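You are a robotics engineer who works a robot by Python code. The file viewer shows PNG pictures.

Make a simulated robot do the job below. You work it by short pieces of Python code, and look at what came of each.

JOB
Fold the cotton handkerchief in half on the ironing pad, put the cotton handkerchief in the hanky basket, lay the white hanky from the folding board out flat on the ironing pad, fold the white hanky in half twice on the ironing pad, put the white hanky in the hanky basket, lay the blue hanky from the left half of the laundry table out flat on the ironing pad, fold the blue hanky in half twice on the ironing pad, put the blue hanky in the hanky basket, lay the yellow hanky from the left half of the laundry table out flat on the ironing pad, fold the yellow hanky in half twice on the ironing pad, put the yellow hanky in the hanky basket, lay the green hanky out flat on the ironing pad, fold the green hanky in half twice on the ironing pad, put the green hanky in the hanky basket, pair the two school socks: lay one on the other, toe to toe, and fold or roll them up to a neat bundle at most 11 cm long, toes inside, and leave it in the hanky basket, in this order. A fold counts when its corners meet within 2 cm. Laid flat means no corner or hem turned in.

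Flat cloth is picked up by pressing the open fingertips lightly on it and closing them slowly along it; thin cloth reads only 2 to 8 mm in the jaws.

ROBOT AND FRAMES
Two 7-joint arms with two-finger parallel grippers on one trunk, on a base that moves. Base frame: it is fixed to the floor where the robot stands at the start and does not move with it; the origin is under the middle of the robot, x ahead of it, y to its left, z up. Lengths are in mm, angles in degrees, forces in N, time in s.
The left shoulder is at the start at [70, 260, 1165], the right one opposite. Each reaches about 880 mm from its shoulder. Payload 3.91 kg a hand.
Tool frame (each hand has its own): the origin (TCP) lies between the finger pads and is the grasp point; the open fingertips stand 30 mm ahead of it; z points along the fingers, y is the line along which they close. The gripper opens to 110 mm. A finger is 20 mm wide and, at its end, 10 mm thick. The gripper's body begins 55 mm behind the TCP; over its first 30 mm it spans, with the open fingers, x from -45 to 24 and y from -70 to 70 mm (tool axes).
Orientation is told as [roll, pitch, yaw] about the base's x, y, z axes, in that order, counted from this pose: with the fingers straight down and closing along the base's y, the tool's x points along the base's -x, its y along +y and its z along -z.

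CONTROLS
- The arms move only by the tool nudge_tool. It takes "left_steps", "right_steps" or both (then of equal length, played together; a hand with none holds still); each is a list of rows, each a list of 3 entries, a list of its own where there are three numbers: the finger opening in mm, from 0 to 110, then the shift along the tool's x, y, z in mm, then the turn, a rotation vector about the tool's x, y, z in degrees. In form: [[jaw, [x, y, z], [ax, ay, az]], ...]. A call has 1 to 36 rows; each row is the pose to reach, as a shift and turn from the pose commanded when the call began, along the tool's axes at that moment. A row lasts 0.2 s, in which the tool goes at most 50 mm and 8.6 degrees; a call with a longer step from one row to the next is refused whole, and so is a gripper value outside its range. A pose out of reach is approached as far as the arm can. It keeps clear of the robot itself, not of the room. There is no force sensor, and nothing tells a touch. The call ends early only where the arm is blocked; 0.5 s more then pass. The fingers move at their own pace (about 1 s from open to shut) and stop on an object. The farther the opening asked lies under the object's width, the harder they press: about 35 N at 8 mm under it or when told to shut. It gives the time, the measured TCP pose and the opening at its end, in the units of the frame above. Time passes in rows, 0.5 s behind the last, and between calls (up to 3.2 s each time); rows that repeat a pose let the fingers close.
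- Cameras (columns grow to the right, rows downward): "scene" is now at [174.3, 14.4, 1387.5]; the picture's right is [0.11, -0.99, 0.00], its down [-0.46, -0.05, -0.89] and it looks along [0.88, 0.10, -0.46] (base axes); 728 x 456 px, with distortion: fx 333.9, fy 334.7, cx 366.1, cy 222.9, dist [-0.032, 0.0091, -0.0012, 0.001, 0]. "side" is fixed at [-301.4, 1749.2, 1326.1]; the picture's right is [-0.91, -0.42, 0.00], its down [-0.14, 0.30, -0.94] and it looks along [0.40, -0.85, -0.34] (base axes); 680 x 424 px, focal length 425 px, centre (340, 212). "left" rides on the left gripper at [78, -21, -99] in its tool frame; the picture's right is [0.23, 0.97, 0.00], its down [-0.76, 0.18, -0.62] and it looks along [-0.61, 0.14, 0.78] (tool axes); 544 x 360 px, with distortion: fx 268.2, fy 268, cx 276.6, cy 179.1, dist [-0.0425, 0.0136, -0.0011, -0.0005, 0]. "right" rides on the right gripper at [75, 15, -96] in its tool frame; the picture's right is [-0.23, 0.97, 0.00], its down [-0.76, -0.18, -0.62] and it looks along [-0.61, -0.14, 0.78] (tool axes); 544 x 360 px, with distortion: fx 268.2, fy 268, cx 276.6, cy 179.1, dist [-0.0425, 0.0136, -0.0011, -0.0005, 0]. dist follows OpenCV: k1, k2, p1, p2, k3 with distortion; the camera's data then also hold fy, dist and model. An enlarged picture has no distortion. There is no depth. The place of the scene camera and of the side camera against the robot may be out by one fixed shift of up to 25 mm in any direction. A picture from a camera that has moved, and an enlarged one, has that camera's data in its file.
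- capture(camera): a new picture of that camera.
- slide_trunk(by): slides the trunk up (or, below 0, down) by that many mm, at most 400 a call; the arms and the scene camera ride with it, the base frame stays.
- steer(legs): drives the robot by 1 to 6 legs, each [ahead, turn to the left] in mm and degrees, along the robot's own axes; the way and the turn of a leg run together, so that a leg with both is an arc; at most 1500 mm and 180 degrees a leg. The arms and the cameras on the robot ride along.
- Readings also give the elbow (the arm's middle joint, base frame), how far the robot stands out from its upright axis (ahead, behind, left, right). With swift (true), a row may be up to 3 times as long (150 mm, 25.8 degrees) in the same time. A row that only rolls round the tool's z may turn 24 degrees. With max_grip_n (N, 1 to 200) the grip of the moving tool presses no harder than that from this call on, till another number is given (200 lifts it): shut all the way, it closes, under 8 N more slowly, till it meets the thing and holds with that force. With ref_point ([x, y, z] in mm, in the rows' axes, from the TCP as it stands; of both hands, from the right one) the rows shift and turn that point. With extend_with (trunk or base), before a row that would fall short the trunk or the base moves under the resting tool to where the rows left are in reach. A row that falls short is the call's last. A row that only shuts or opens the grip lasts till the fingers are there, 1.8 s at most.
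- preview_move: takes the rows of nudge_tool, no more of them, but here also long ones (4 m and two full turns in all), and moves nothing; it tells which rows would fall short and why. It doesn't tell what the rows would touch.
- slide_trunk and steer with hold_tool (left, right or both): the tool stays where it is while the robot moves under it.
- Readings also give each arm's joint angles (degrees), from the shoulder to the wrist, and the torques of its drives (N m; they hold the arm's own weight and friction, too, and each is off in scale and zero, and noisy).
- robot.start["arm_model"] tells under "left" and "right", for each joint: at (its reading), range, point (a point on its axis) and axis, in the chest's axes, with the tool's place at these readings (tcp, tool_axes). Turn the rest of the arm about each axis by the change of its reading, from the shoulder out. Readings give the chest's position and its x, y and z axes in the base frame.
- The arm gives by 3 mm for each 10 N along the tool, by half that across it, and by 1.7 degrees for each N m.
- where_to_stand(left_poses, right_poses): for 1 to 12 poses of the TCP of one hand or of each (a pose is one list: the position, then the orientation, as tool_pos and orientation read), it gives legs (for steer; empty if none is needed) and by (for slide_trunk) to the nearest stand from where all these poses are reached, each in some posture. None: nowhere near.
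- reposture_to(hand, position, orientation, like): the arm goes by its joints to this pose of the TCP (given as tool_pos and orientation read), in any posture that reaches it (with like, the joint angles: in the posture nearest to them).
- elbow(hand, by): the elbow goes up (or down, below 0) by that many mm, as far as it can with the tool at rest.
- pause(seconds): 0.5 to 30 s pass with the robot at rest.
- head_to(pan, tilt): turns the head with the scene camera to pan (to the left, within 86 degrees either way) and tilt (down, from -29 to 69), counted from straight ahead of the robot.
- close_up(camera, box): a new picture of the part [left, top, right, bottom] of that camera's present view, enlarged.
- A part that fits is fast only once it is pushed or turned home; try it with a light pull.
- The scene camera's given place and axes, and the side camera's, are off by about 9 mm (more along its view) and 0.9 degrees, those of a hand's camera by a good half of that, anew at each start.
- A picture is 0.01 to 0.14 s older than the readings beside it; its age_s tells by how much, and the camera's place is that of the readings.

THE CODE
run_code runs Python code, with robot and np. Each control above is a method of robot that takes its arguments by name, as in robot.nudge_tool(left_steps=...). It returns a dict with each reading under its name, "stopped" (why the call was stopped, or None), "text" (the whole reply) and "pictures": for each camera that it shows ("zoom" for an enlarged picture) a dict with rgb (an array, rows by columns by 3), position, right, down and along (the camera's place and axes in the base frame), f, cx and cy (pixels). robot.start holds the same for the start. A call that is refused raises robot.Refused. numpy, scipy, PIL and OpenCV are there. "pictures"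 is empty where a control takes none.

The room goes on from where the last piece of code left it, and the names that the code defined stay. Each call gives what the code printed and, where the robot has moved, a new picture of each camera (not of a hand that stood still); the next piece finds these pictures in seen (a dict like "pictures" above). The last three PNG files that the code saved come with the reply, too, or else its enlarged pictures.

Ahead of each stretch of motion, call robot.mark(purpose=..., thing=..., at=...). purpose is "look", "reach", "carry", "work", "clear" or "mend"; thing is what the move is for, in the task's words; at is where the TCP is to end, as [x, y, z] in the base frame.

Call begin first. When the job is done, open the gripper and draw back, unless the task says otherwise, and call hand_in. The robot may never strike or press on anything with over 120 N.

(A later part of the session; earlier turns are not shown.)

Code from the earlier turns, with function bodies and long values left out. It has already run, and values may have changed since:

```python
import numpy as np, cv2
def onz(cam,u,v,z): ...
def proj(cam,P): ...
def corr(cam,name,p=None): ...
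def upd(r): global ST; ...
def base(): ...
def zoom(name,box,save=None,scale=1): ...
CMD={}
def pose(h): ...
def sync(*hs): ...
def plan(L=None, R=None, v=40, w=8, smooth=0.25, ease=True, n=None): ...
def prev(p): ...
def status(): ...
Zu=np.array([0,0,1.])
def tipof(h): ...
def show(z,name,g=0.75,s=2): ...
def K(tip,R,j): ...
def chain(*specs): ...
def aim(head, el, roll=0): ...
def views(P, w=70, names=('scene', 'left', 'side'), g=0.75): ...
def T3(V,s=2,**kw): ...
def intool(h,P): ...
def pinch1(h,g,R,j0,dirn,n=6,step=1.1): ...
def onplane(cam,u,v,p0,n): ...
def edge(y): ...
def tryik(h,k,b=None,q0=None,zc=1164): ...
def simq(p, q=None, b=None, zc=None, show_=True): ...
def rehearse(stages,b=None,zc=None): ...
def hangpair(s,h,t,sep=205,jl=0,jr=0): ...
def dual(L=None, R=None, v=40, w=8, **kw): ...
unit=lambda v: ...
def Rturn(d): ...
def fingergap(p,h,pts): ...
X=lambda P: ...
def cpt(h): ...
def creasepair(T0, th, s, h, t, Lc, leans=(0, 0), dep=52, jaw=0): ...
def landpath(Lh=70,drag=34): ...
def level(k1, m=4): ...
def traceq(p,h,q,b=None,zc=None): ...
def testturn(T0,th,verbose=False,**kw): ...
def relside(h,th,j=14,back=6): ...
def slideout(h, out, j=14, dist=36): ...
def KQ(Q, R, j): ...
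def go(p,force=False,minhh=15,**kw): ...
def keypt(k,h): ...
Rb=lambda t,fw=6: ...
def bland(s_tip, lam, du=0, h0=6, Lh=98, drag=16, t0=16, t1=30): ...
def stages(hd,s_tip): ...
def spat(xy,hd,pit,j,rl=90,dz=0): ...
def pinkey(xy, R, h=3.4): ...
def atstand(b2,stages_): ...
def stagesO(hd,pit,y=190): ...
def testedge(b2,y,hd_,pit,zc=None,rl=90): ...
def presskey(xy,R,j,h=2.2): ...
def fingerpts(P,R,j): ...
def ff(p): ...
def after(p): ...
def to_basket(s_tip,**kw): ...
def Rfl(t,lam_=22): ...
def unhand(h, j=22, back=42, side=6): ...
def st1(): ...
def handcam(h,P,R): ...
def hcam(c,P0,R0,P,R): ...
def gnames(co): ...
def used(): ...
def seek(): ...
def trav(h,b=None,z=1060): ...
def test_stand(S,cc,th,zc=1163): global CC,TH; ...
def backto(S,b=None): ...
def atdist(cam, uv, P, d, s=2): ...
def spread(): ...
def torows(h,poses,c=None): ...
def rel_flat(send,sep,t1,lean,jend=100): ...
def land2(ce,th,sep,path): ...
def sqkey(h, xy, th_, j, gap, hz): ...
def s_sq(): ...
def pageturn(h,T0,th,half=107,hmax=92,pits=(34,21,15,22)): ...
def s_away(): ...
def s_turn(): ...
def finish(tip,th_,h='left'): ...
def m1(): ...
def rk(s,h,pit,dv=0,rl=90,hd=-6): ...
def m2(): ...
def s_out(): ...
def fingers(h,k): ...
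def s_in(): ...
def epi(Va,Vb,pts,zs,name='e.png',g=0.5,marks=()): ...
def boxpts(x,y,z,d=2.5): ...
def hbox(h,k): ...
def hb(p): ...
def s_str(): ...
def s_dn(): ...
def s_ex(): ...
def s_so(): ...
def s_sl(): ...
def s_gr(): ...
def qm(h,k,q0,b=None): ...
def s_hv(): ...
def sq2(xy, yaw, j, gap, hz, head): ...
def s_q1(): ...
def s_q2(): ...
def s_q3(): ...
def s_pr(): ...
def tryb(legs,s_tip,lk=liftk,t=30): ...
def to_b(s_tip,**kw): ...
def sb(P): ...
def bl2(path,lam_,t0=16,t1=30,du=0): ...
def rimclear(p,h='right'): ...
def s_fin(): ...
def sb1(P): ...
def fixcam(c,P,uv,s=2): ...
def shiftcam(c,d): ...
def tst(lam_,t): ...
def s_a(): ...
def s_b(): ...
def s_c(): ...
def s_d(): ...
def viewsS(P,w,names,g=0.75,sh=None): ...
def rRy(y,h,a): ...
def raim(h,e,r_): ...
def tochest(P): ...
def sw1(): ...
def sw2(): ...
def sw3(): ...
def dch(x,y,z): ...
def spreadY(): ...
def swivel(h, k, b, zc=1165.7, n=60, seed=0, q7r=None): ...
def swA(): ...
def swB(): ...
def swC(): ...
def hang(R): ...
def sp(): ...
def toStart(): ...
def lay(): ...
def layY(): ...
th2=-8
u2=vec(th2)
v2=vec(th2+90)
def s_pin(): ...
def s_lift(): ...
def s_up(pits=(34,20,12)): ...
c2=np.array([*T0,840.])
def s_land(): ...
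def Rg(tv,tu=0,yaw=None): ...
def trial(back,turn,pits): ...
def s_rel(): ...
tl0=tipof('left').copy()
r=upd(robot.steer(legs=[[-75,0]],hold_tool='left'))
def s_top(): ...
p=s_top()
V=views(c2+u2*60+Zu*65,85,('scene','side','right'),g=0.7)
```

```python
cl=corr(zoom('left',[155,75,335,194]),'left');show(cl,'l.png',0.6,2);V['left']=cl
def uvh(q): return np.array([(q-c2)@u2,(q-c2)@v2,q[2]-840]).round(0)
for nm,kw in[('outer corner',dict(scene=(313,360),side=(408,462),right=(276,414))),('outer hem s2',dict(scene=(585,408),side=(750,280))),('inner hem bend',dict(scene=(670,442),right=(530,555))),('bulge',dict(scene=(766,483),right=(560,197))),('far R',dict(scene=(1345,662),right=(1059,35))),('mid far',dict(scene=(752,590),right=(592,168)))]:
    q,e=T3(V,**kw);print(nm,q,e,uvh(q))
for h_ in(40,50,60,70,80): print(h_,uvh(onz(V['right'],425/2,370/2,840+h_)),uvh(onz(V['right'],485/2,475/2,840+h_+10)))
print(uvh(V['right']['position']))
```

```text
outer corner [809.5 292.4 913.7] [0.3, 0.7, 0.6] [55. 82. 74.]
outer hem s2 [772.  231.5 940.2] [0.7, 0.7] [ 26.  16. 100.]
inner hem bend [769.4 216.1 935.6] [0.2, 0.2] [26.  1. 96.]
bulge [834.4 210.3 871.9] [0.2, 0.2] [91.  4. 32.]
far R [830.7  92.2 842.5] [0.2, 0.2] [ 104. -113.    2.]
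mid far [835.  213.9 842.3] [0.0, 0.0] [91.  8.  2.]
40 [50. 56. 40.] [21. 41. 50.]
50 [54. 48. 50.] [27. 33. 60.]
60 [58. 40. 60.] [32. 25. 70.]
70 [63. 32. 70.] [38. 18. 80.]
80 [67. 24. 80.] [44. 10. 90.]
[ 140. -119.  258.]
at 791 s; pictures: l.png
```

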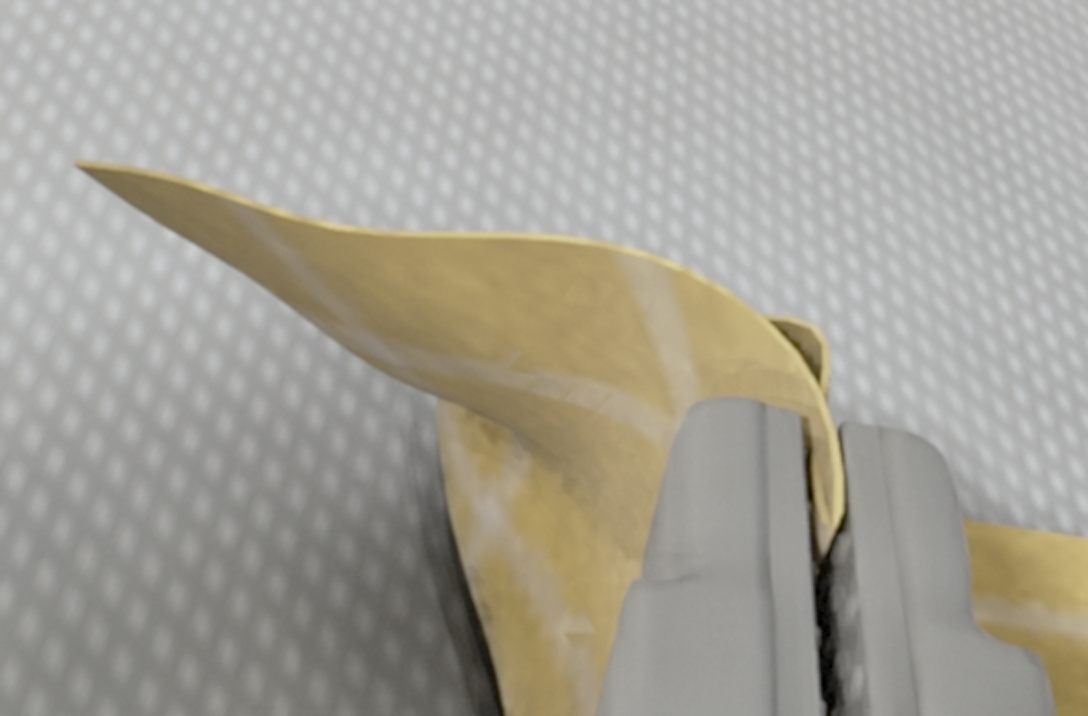

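```python
def W(u,v,h): return c2+u2*u+v2*v+Zu*h
def Rq(dy,tv,tu): return Rg(tv,tu,th2+180+dy)
def s_in(): return plan(R=[K(W(42,-8,132),Rq(24,8,8),56),K(W(26,10,112),Rq(28,4,6),56),K(W(25,10,67),Rq(28,4,6),56)],v=22)
def s_sl(): return plan(R=[K(W(30,7,63),Rq(18,4,7),18),K(W(40,4,60),Rq(6,5,8),11),K(W(58,1,58),Rq(0,7,9),10),K(W(80,-2,60),Rq(0,10,10),10)],v=8,w=5)
rehearse([('in',s_in),('slide',s_sl)]);p=chain(s_in,s_sl);print(hb(p),[round(k[2]) for k in p['right']]);_=prev(p)
```

```text
in 9 rows, hh 5
right {'wall': 311, 'back': 345, 'shelf': 264, 'top': 141, 'err': 3} end q [ 106.  -23. -139.   44.  -50.   42.  -23.] elbow [ 544.   34. 1238.]
   right margin [55, 0, 6, 42, 34, 67, 149] err 2.9
slide 11 rows, hh 6
right {'wall': 365, 'back': 348, 'shelf': 310, 'top': 119, 'err': 2} end q [ 102.  -19. -136.   37.  -50.   37.   -3.] elbow [ 561.   13. 1214.]
   right margin [64, 0, 8, 35, 31, 73, 151] err 2.4
nearest at end [745. 208. 946.] [763. 201. 975.]
[81, 65, 50, 37, 25, 19, 18, 15, 15, 11, 5, 8, 12, 17, 25, 27, 28, 31, 33, 35] [70, 65, 61, 61, 56, 56, 56, 56, 56, 46, 28, 17, 17, 17, 17, 17, 10, 10, 10, 10]
20 rows; right hand would fall short: row 7, 8, 9 (row 7: joint 2 at its end (1 is at the shoulder); short by 7.0 mm and 0.0 degrees; another posture of the arm reaches the last pose; with extend_with the robot looks for a place from which the rows are in reach)
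at 791 s; pictures: scene, side
```

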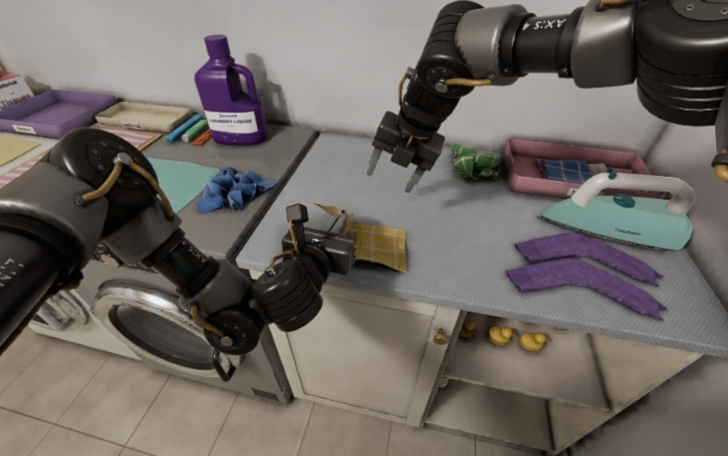

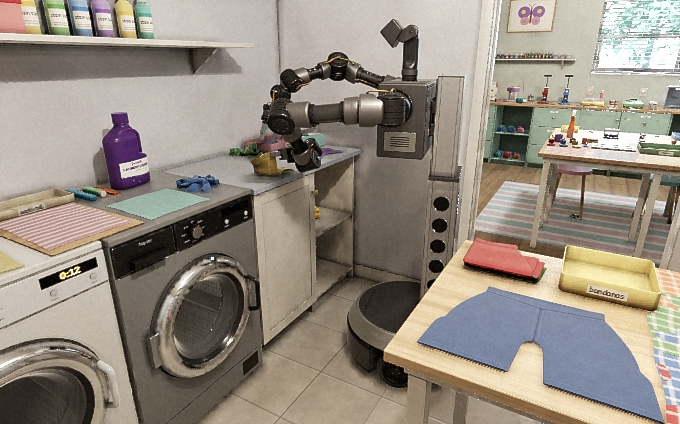

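```python
def s_in(): return plan(R=[K(W(44,-12,132),Rq(24,15,4),58),K(W(29,6,110),Rq(27,14,2),58),K(W(29,16,67),Rq(27,14,2),58)],v=22)
def s_sl(): return {'right':[K(W(*a),Rq(*b),j) for a,b,j in[((30,15,66),(25,14,2),44),((32,13,64),(21,14,2),30),((35,11,62),(16,14,3),18),((40,9,60),(11,14,3),11),((47,7,58),(6,14,4),11),((55,5,57),(2,14,5),11),((64,3,57),(0,14,6),11),((73,1,57),(0,14,7),11),((80,-1,58),(0,14,8),11)]]}
rehearse([('in',s_in),('slide',s_sl)]);p=chain(s_in,s_sl);print(hb(p));_=prev(p)
for f in fingers('right',s_in()['right'][-1]): print([uvh(np.array(x)).tolist() for x in f])
```

```text
in 8 rows, hh 11
right {'wall': 308, 'back': 344, 'shelf': 263, 'top': 125, 'err': 0} end q [ 107.  -15. -136.   51.  -38.   40.  -17.] elbow [ 565.   -8. 1247.]
   right margin [56, 8, 11, 49, 40, 74, 155] err 0.3
slide 9 rows, hh 12
right {'wall': 352, 'back': 343, 'shelf': 308, 'top': 113, 'err': 0} end q [ 102.  -15. -134.   42.  -45.   35.    0.] elbow [ 571.  -10. 1220.]
   right margin [64, 8, 12, 40, 38, 76, 157] err 0.3
nearest at end [745. 208. 946.] [765. 196. 974.]
[80, 62, 46, 32, 19, 18, 16, 15, 10, 11, 14, 19, 27, 29, 30, 33, 36]
17 rows; every row is in reach
[[51.0, -5.0, 63.0], [55.0, -13.0, 61.0], [33.0, -14.0, 60.0], [37.0, -22.0, 58.0]]
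[[25.0, 46.0, 74.0], [21.0, 54.0, 76.0], [7.0, 37.0, 71.0], [3.0, 46.0, 73.0]]
at 791 s; pictures: scene, side
```

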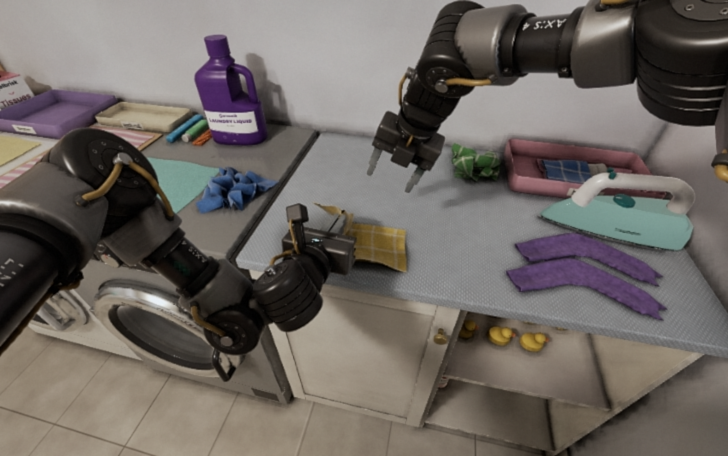

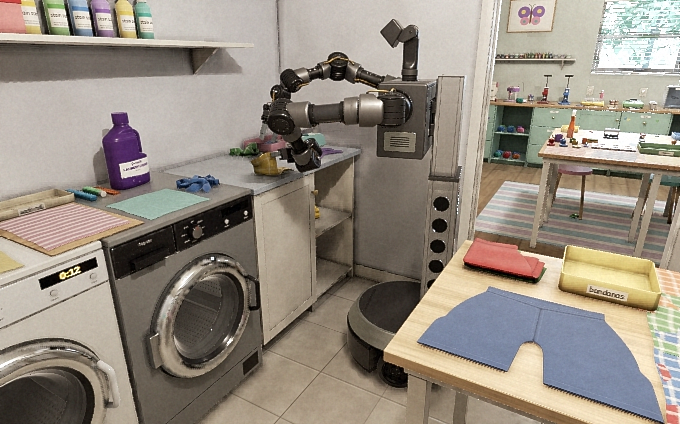

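```python
p=s_in()
robot.mark(purpose='reach',thing='yellow hanky: far corners of the raised end',at=[float(x) for x in p['right'][-1][0].round(0)])
go(p,minhh=5)
V=views(W(45,25,70),65,('scene','side','right'),g=0.65)
```

```text
right {'wall': 308, 'back': 344, 'shelf': 263, 'top': 125, 'err': 0} end q [ 107.  -15. -136.   51.  -38.   40.  -17.] elbow [ 565.   -8. 1247.]
8 rows; every row is in reach
left [715.6 223.7 941.7] [0.2, 78.0, 172.3] gap 2.2 err [ 0.7  0.6 -0.5] 0.1 q [90, 12, -147, 113, 83, -75, -122] tq [22.85, -0.11, 6.57, 2.27] elb [533.0, 453.0, 1136.0]
right [773.6 224.1 935.4] [-11.7, 7.9, -161.9] gap 58.2 err [ 0.7  0.3 -0.7] 0.2 q [105, -15, -131, 48, -45, 38, -23] tq [24.78, 2.32, 3.35, -5.23] elb [567.0, -7.0, 1237.0]
t 793.3 chest [131.4, 80.1, 1163.9]
at 793 s; pictures: scene, right, side, v_scene.png, v_side.png, v_right.png
```

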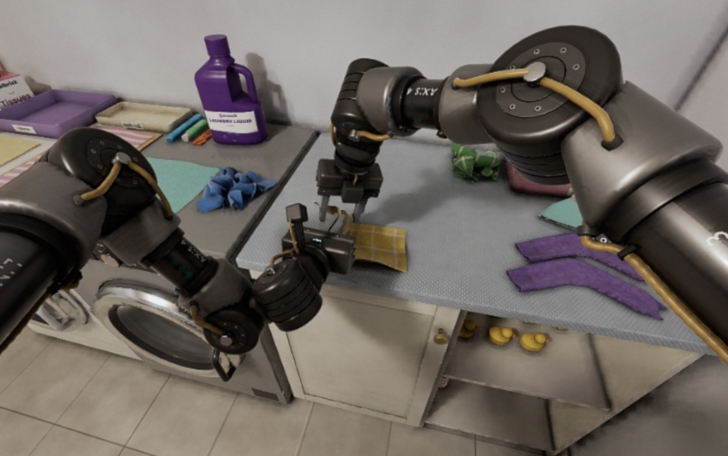

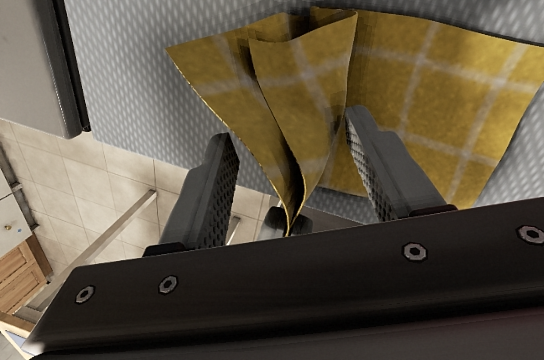

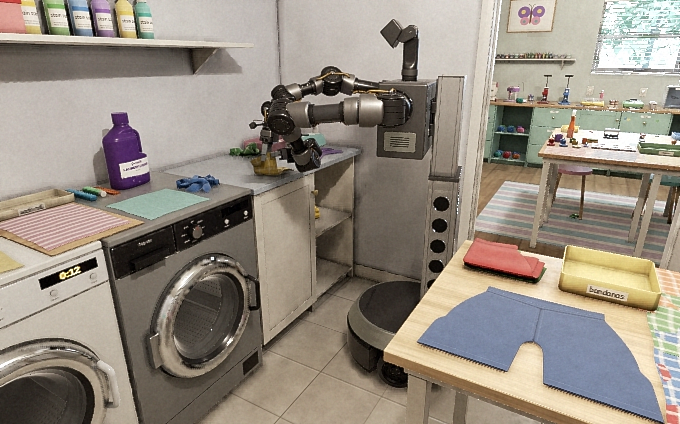

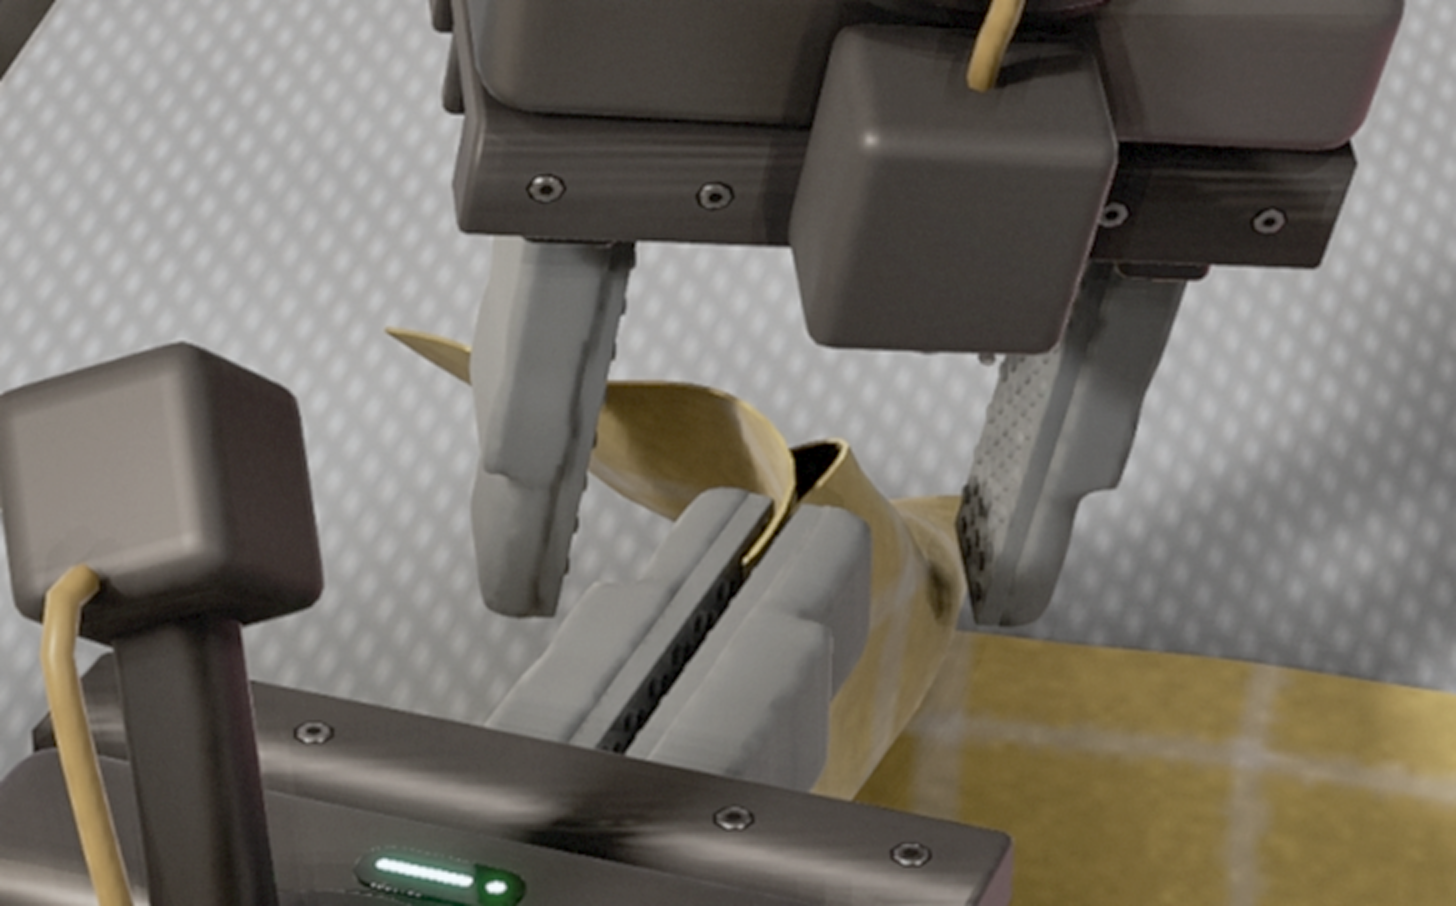

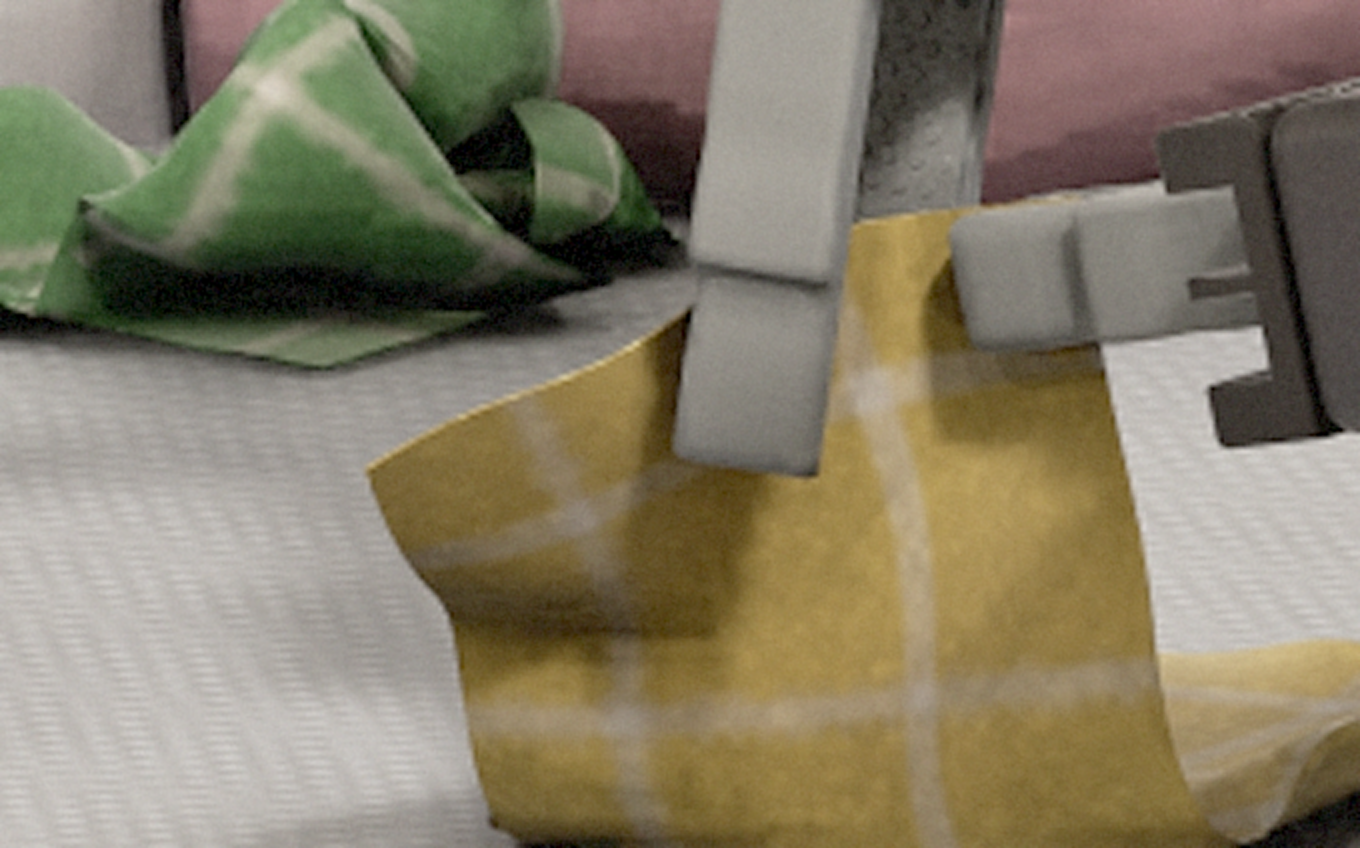

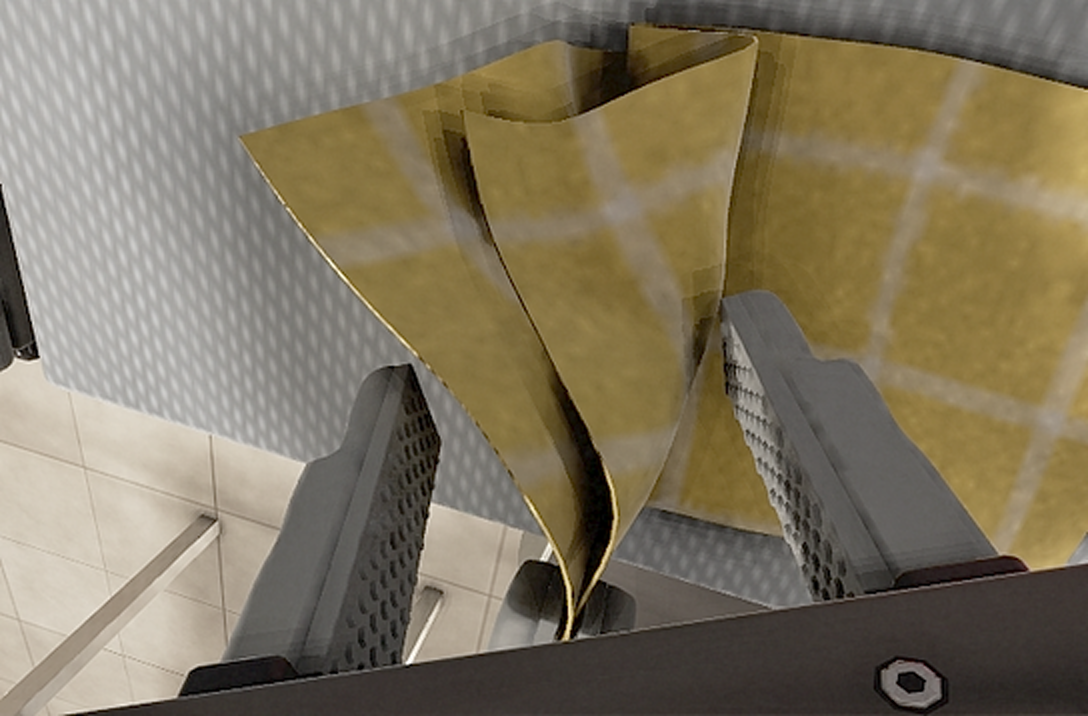

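```python
def s_sl(): return {'right':[K(W(*a),Rq(*b),j) for a,b,j in[((30,14,65),(25,14,2),44),((32,11,62),(22,14,2),30),((34,9,59),(18,14,3),18),((38,8,57),(14,14,3),11),((45,7,55),(9,14,4),11),((53,6,54),(5,14,5),11),((61,4,54),(2,14,6),11),((69,2,54),(0,14,7),11),((76,0,55),(0,14,8),11)]]}
p=s_sl();print(hb(p))
robot.mark(purpose='work',thing='yellow hanky: second fold',at=[float(x) for x in p['right'][-1][0].round(0)])
go(p,minhh=5)
V=views(W(70,10,65),60,('scene','side','right'),g=0.65)
```

```text
nearest at end [745. 208. 946.] [761. 198. 971.]
[9, 9, 11, 16, 23, 26, 27, 28, 31]
right {'wall': 351, 'back': 347, 'shelf': 309, 'top': 110, 'err': 0} end q [ 101.  -15. -128.   40.  -51.   32.   -5.] elbow [ 573.   -9. 1211.]
9 rows; every row is in reach
left [715.6 223.6 941.8] [0.2, 78.1, 172.3] gap 2.2 err [ 0.7  0.5 -0.4] 0.2 q [90, 12, -147, 113, 83, -75, -122] tq [22.73, 0.88, 5.89, 0.78] elb [533.0, 452.0, 1136.0]
right [814.5 201.6 923.6] [-14.3, 7.7, 170.2] gap 10.1 err [ 0.4 -0.3 -0.2] 0.2 q [100, -14, -127, 40, -51, 32, -6] tq [25.1, 1.11, 3.08, -4.85] elb [573.0, -10.0, 1210.0]
t 795.7 chest [131.3, 80.0, 1163.9]
at 796 s; pictures: scene, right, side, v_scene.png, v_side.png, v_right.png
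```

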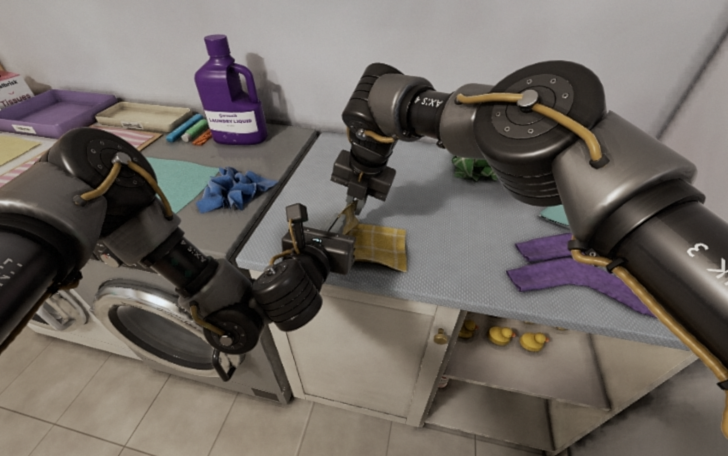

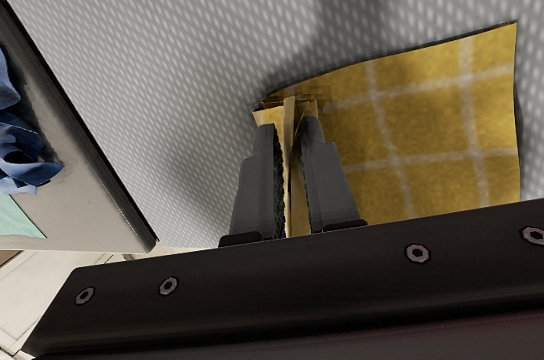

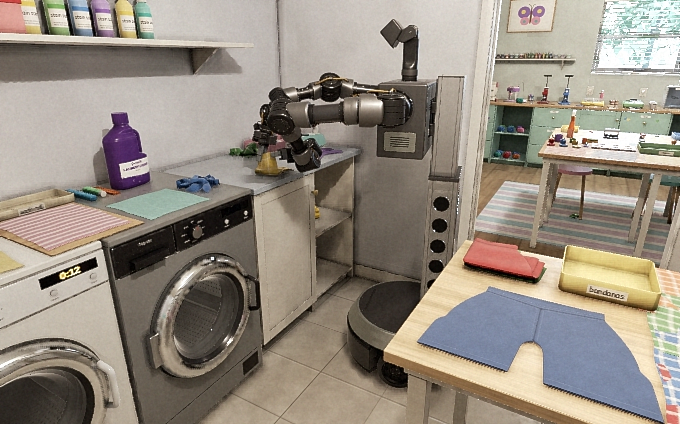

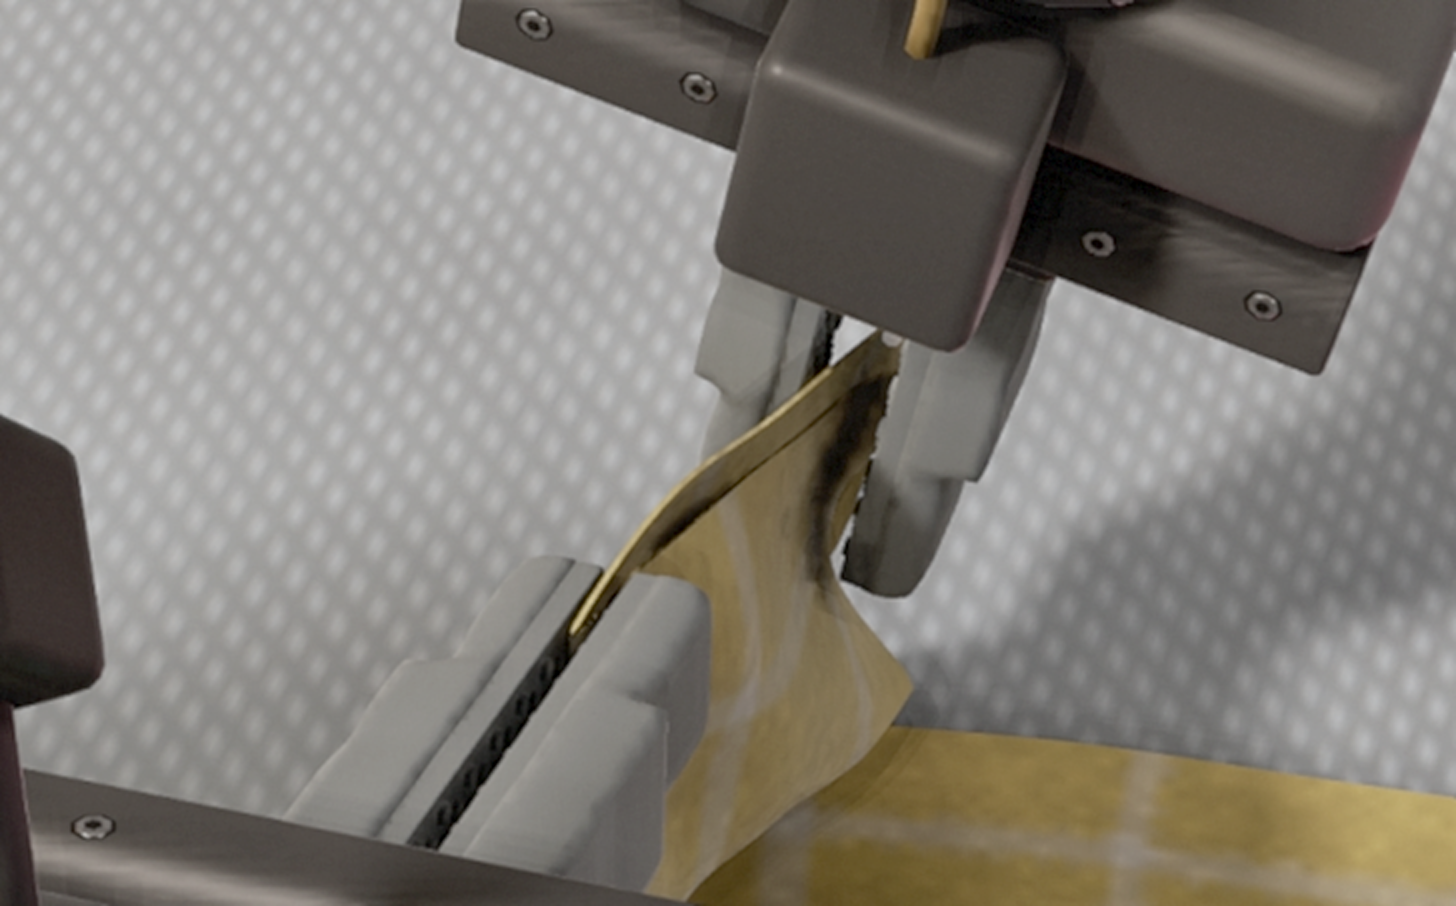

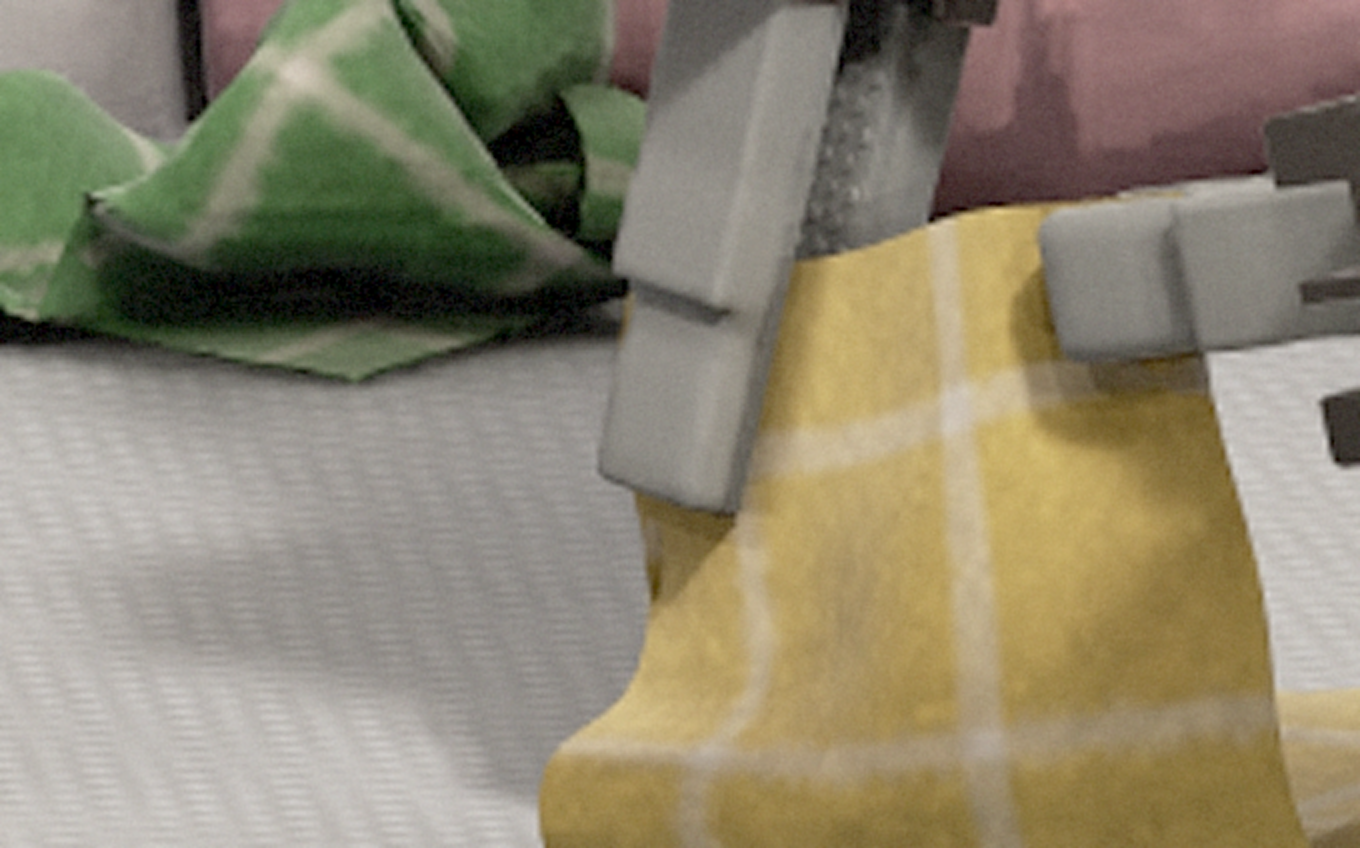

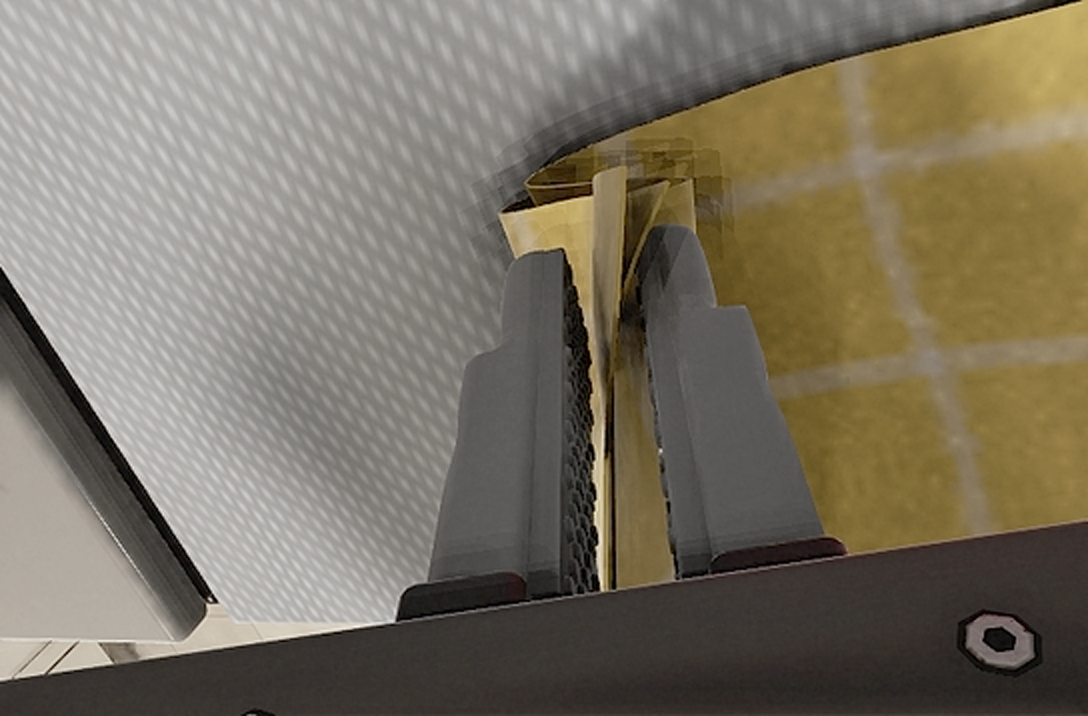

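```python
cr=corr(zoom('right',[235,80,375,245]),'right');show(cr,'r.png',0.55,2);V['right']=cr
cl=corr(zoom('left',[235,85,345,158]),'left');show(cl,'l.png',0.6,2);V['left']=cl
Pn,Rn=pose('right')
for d in(0,20,35):
    tp=np.array([Pn+Rn@np.array([sx*10,0,30.-d]) for sx in(-1,1)]);print(d,{k:(proj(V[k],tp)*2).round(0).tolist() for k in V})
```

```text
0 {'scene': [[794.0, 561.0], [842.0, 455.0]], 'side': [[776.0, 518.0], [674.0, 482.0]], 'right': [[488.0, 325.0], [455.0, 184.0]], 'left': [[384.0, 496.0], [410.0, 325.0]]}
20 {'scene': [[821.0, 468.0], [870.0, 362.0]], 'side': [[806.0, 380.0], [703.0, 344.0]], 'right': [[497.0, 424.0], [461.0, 274.0]], 'left': [[497.0, 351.0], [519.0, 175.0]]}
35 {'scene': [[842.0, 395.0], [891.0, 288.0]], 'side': [[828.0, 276.0], [725.0, 241.0]], 'right': [[506.0, 515.0], [467.0, 359.0]], 'left': [[594.0, 226.0], [612.0, 47.0]]}
at 796 s; pictures: r.png, l.png
```

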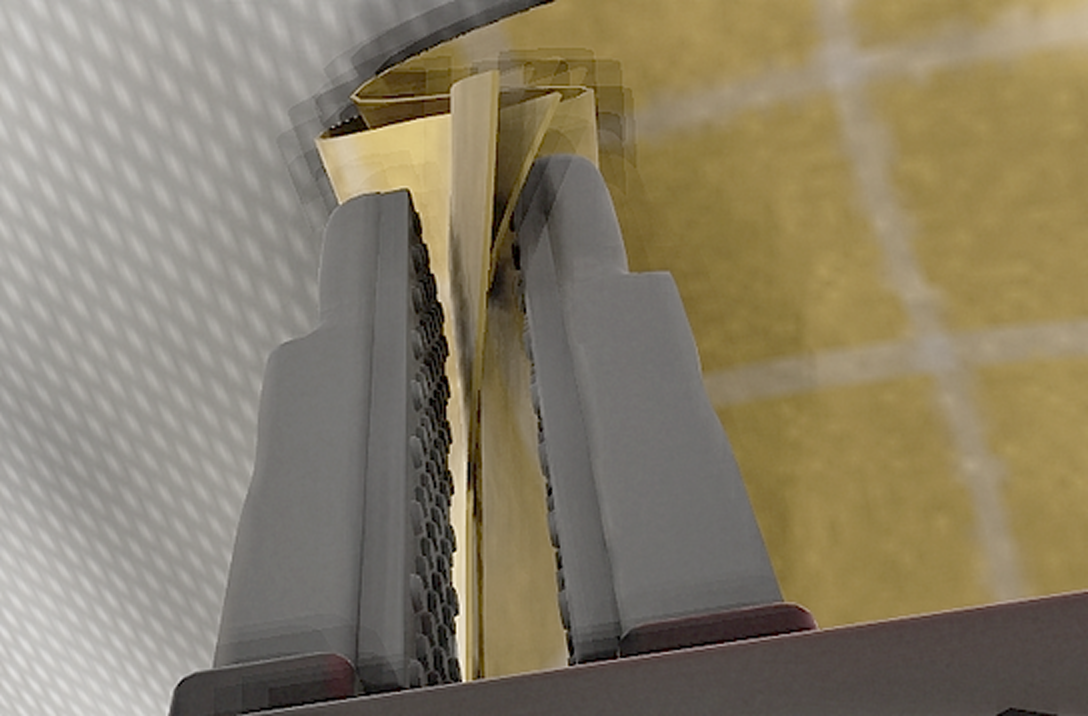

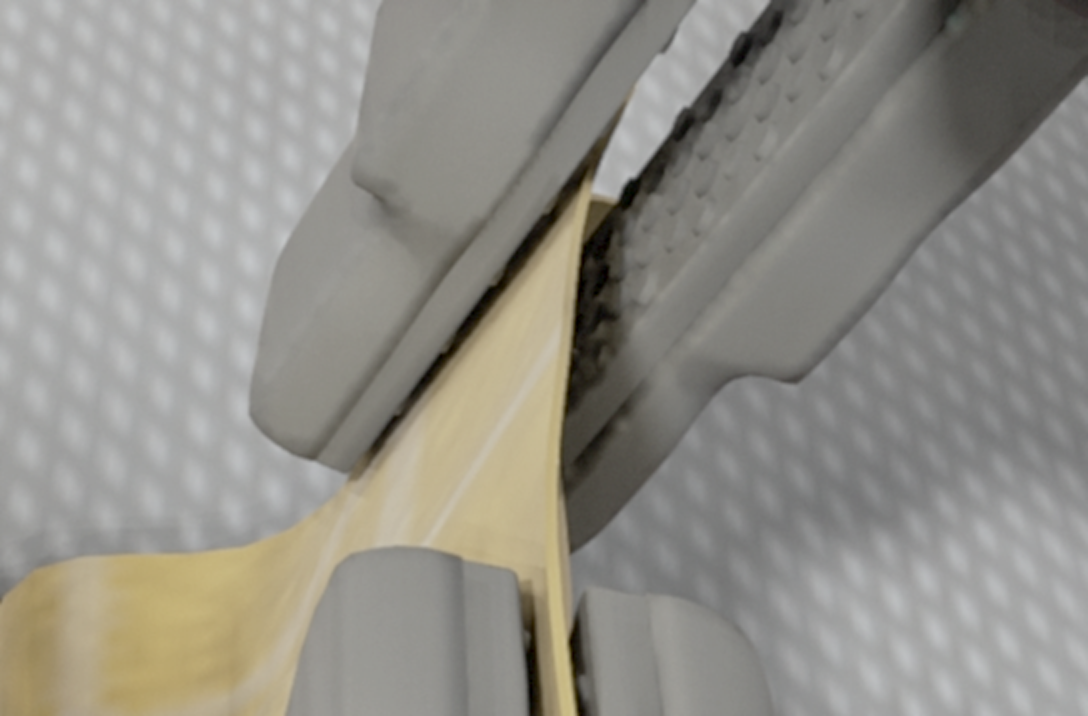

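```python
for nm,kw in[('outer',dict(right=(497,72),side=(627,290))),('outer',dict(right=(497,72),left=(640,75))),('inner',dict(right=(560,93),left=(640,208))),('inner',dict(right=(560,93),left=(680,220)))]:
    q,e=T3(V,**kw);print(nm,e,uvh(q),intool('right',q))
print('inner by length',[ (uvh(x),intool('right',x)) for x in atdist(V['right'],(560,93),W(0,0,104),102)[:2]])
```

```text
outer [0.7, 0.7] [104. -13.  79.] [31.5  6.9  7.1]
outer [1.5, 1.5] [103. -14.  76.] [29.3  8.8 10.2]
inner [1.2, 1.2] [ 97. -17.  66.] [22.8 14.1 17.9]
inner [3.1, 3.1] [ 97. -19.  66.] [22.5 15.8 16.9]
inner by length [(array([ 99., -18.,  72.]), array([25.7, 12.6, 12.1])), (array([ 99., -18.,  72.]), array([25.7, 12.6, 12.1]))]
at 796 s; pictures: none, as the robot has not moved
```

```python
p={'right':[K(W(81,-2,55),Rq(-3,15,6),11),K(W(86,-4,55),Rq(-5,16,4),7),K(W(88,-5,55),Rq(-6,16,3),7),K(W(88,-5,55),Rq(-6,16,3),0)]}
simq(p);go(p,minhh=5)
V=views(W(50,-50,30),90,('scene',),g=0.7)
cr=corr(zoom('right',[235,10,535,208]),'right');show(cr,'r.png',0.6,2);V['right']=cr
cl=corr(zoom('left',[200,95,480,281]),'left');show(cl,'l.png',0.6,2);V['left']=cl
```

```text
right margin [71, 6, 12, 24, 33, 68, 167] err 0.1
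right {'wall': 356, 'back': 326, 'shelf': 293, 'top': 110, 'err': 0} end q [  97.  -17. -135.   26.  -49.   47.   -4.] elbow [ 567.    6. 1186.]
4 rows; every row is in reach
left [715.6 223.6 941.7] [0.2, 78.1, 172.3] gap 2.2 err [ 0.7  0.5 -0.5] 0.2 q [90, 12, -147, 113, 83, -75, -122] tq [22.68, 0.44, 6.17, 1.56] elb [533.0, 453.0, 1136.0]
right [828.3 193.7 923.9] [-16.2, 1.1, 165.2] gap 2.3 err [ 0.6 -0.1  0.1] 0.2 q [97, -18, -135, 26, -49, 47, -4] tq [25.35, 0.94, 1.69, -5.93] elb [567.0, 6.0, 1185.0]
t 797.4 chest [131.3, 80.1, 1163.9]
at 798 s; pictures: scene, right, side, v_scene.png, r.png, l.png
```

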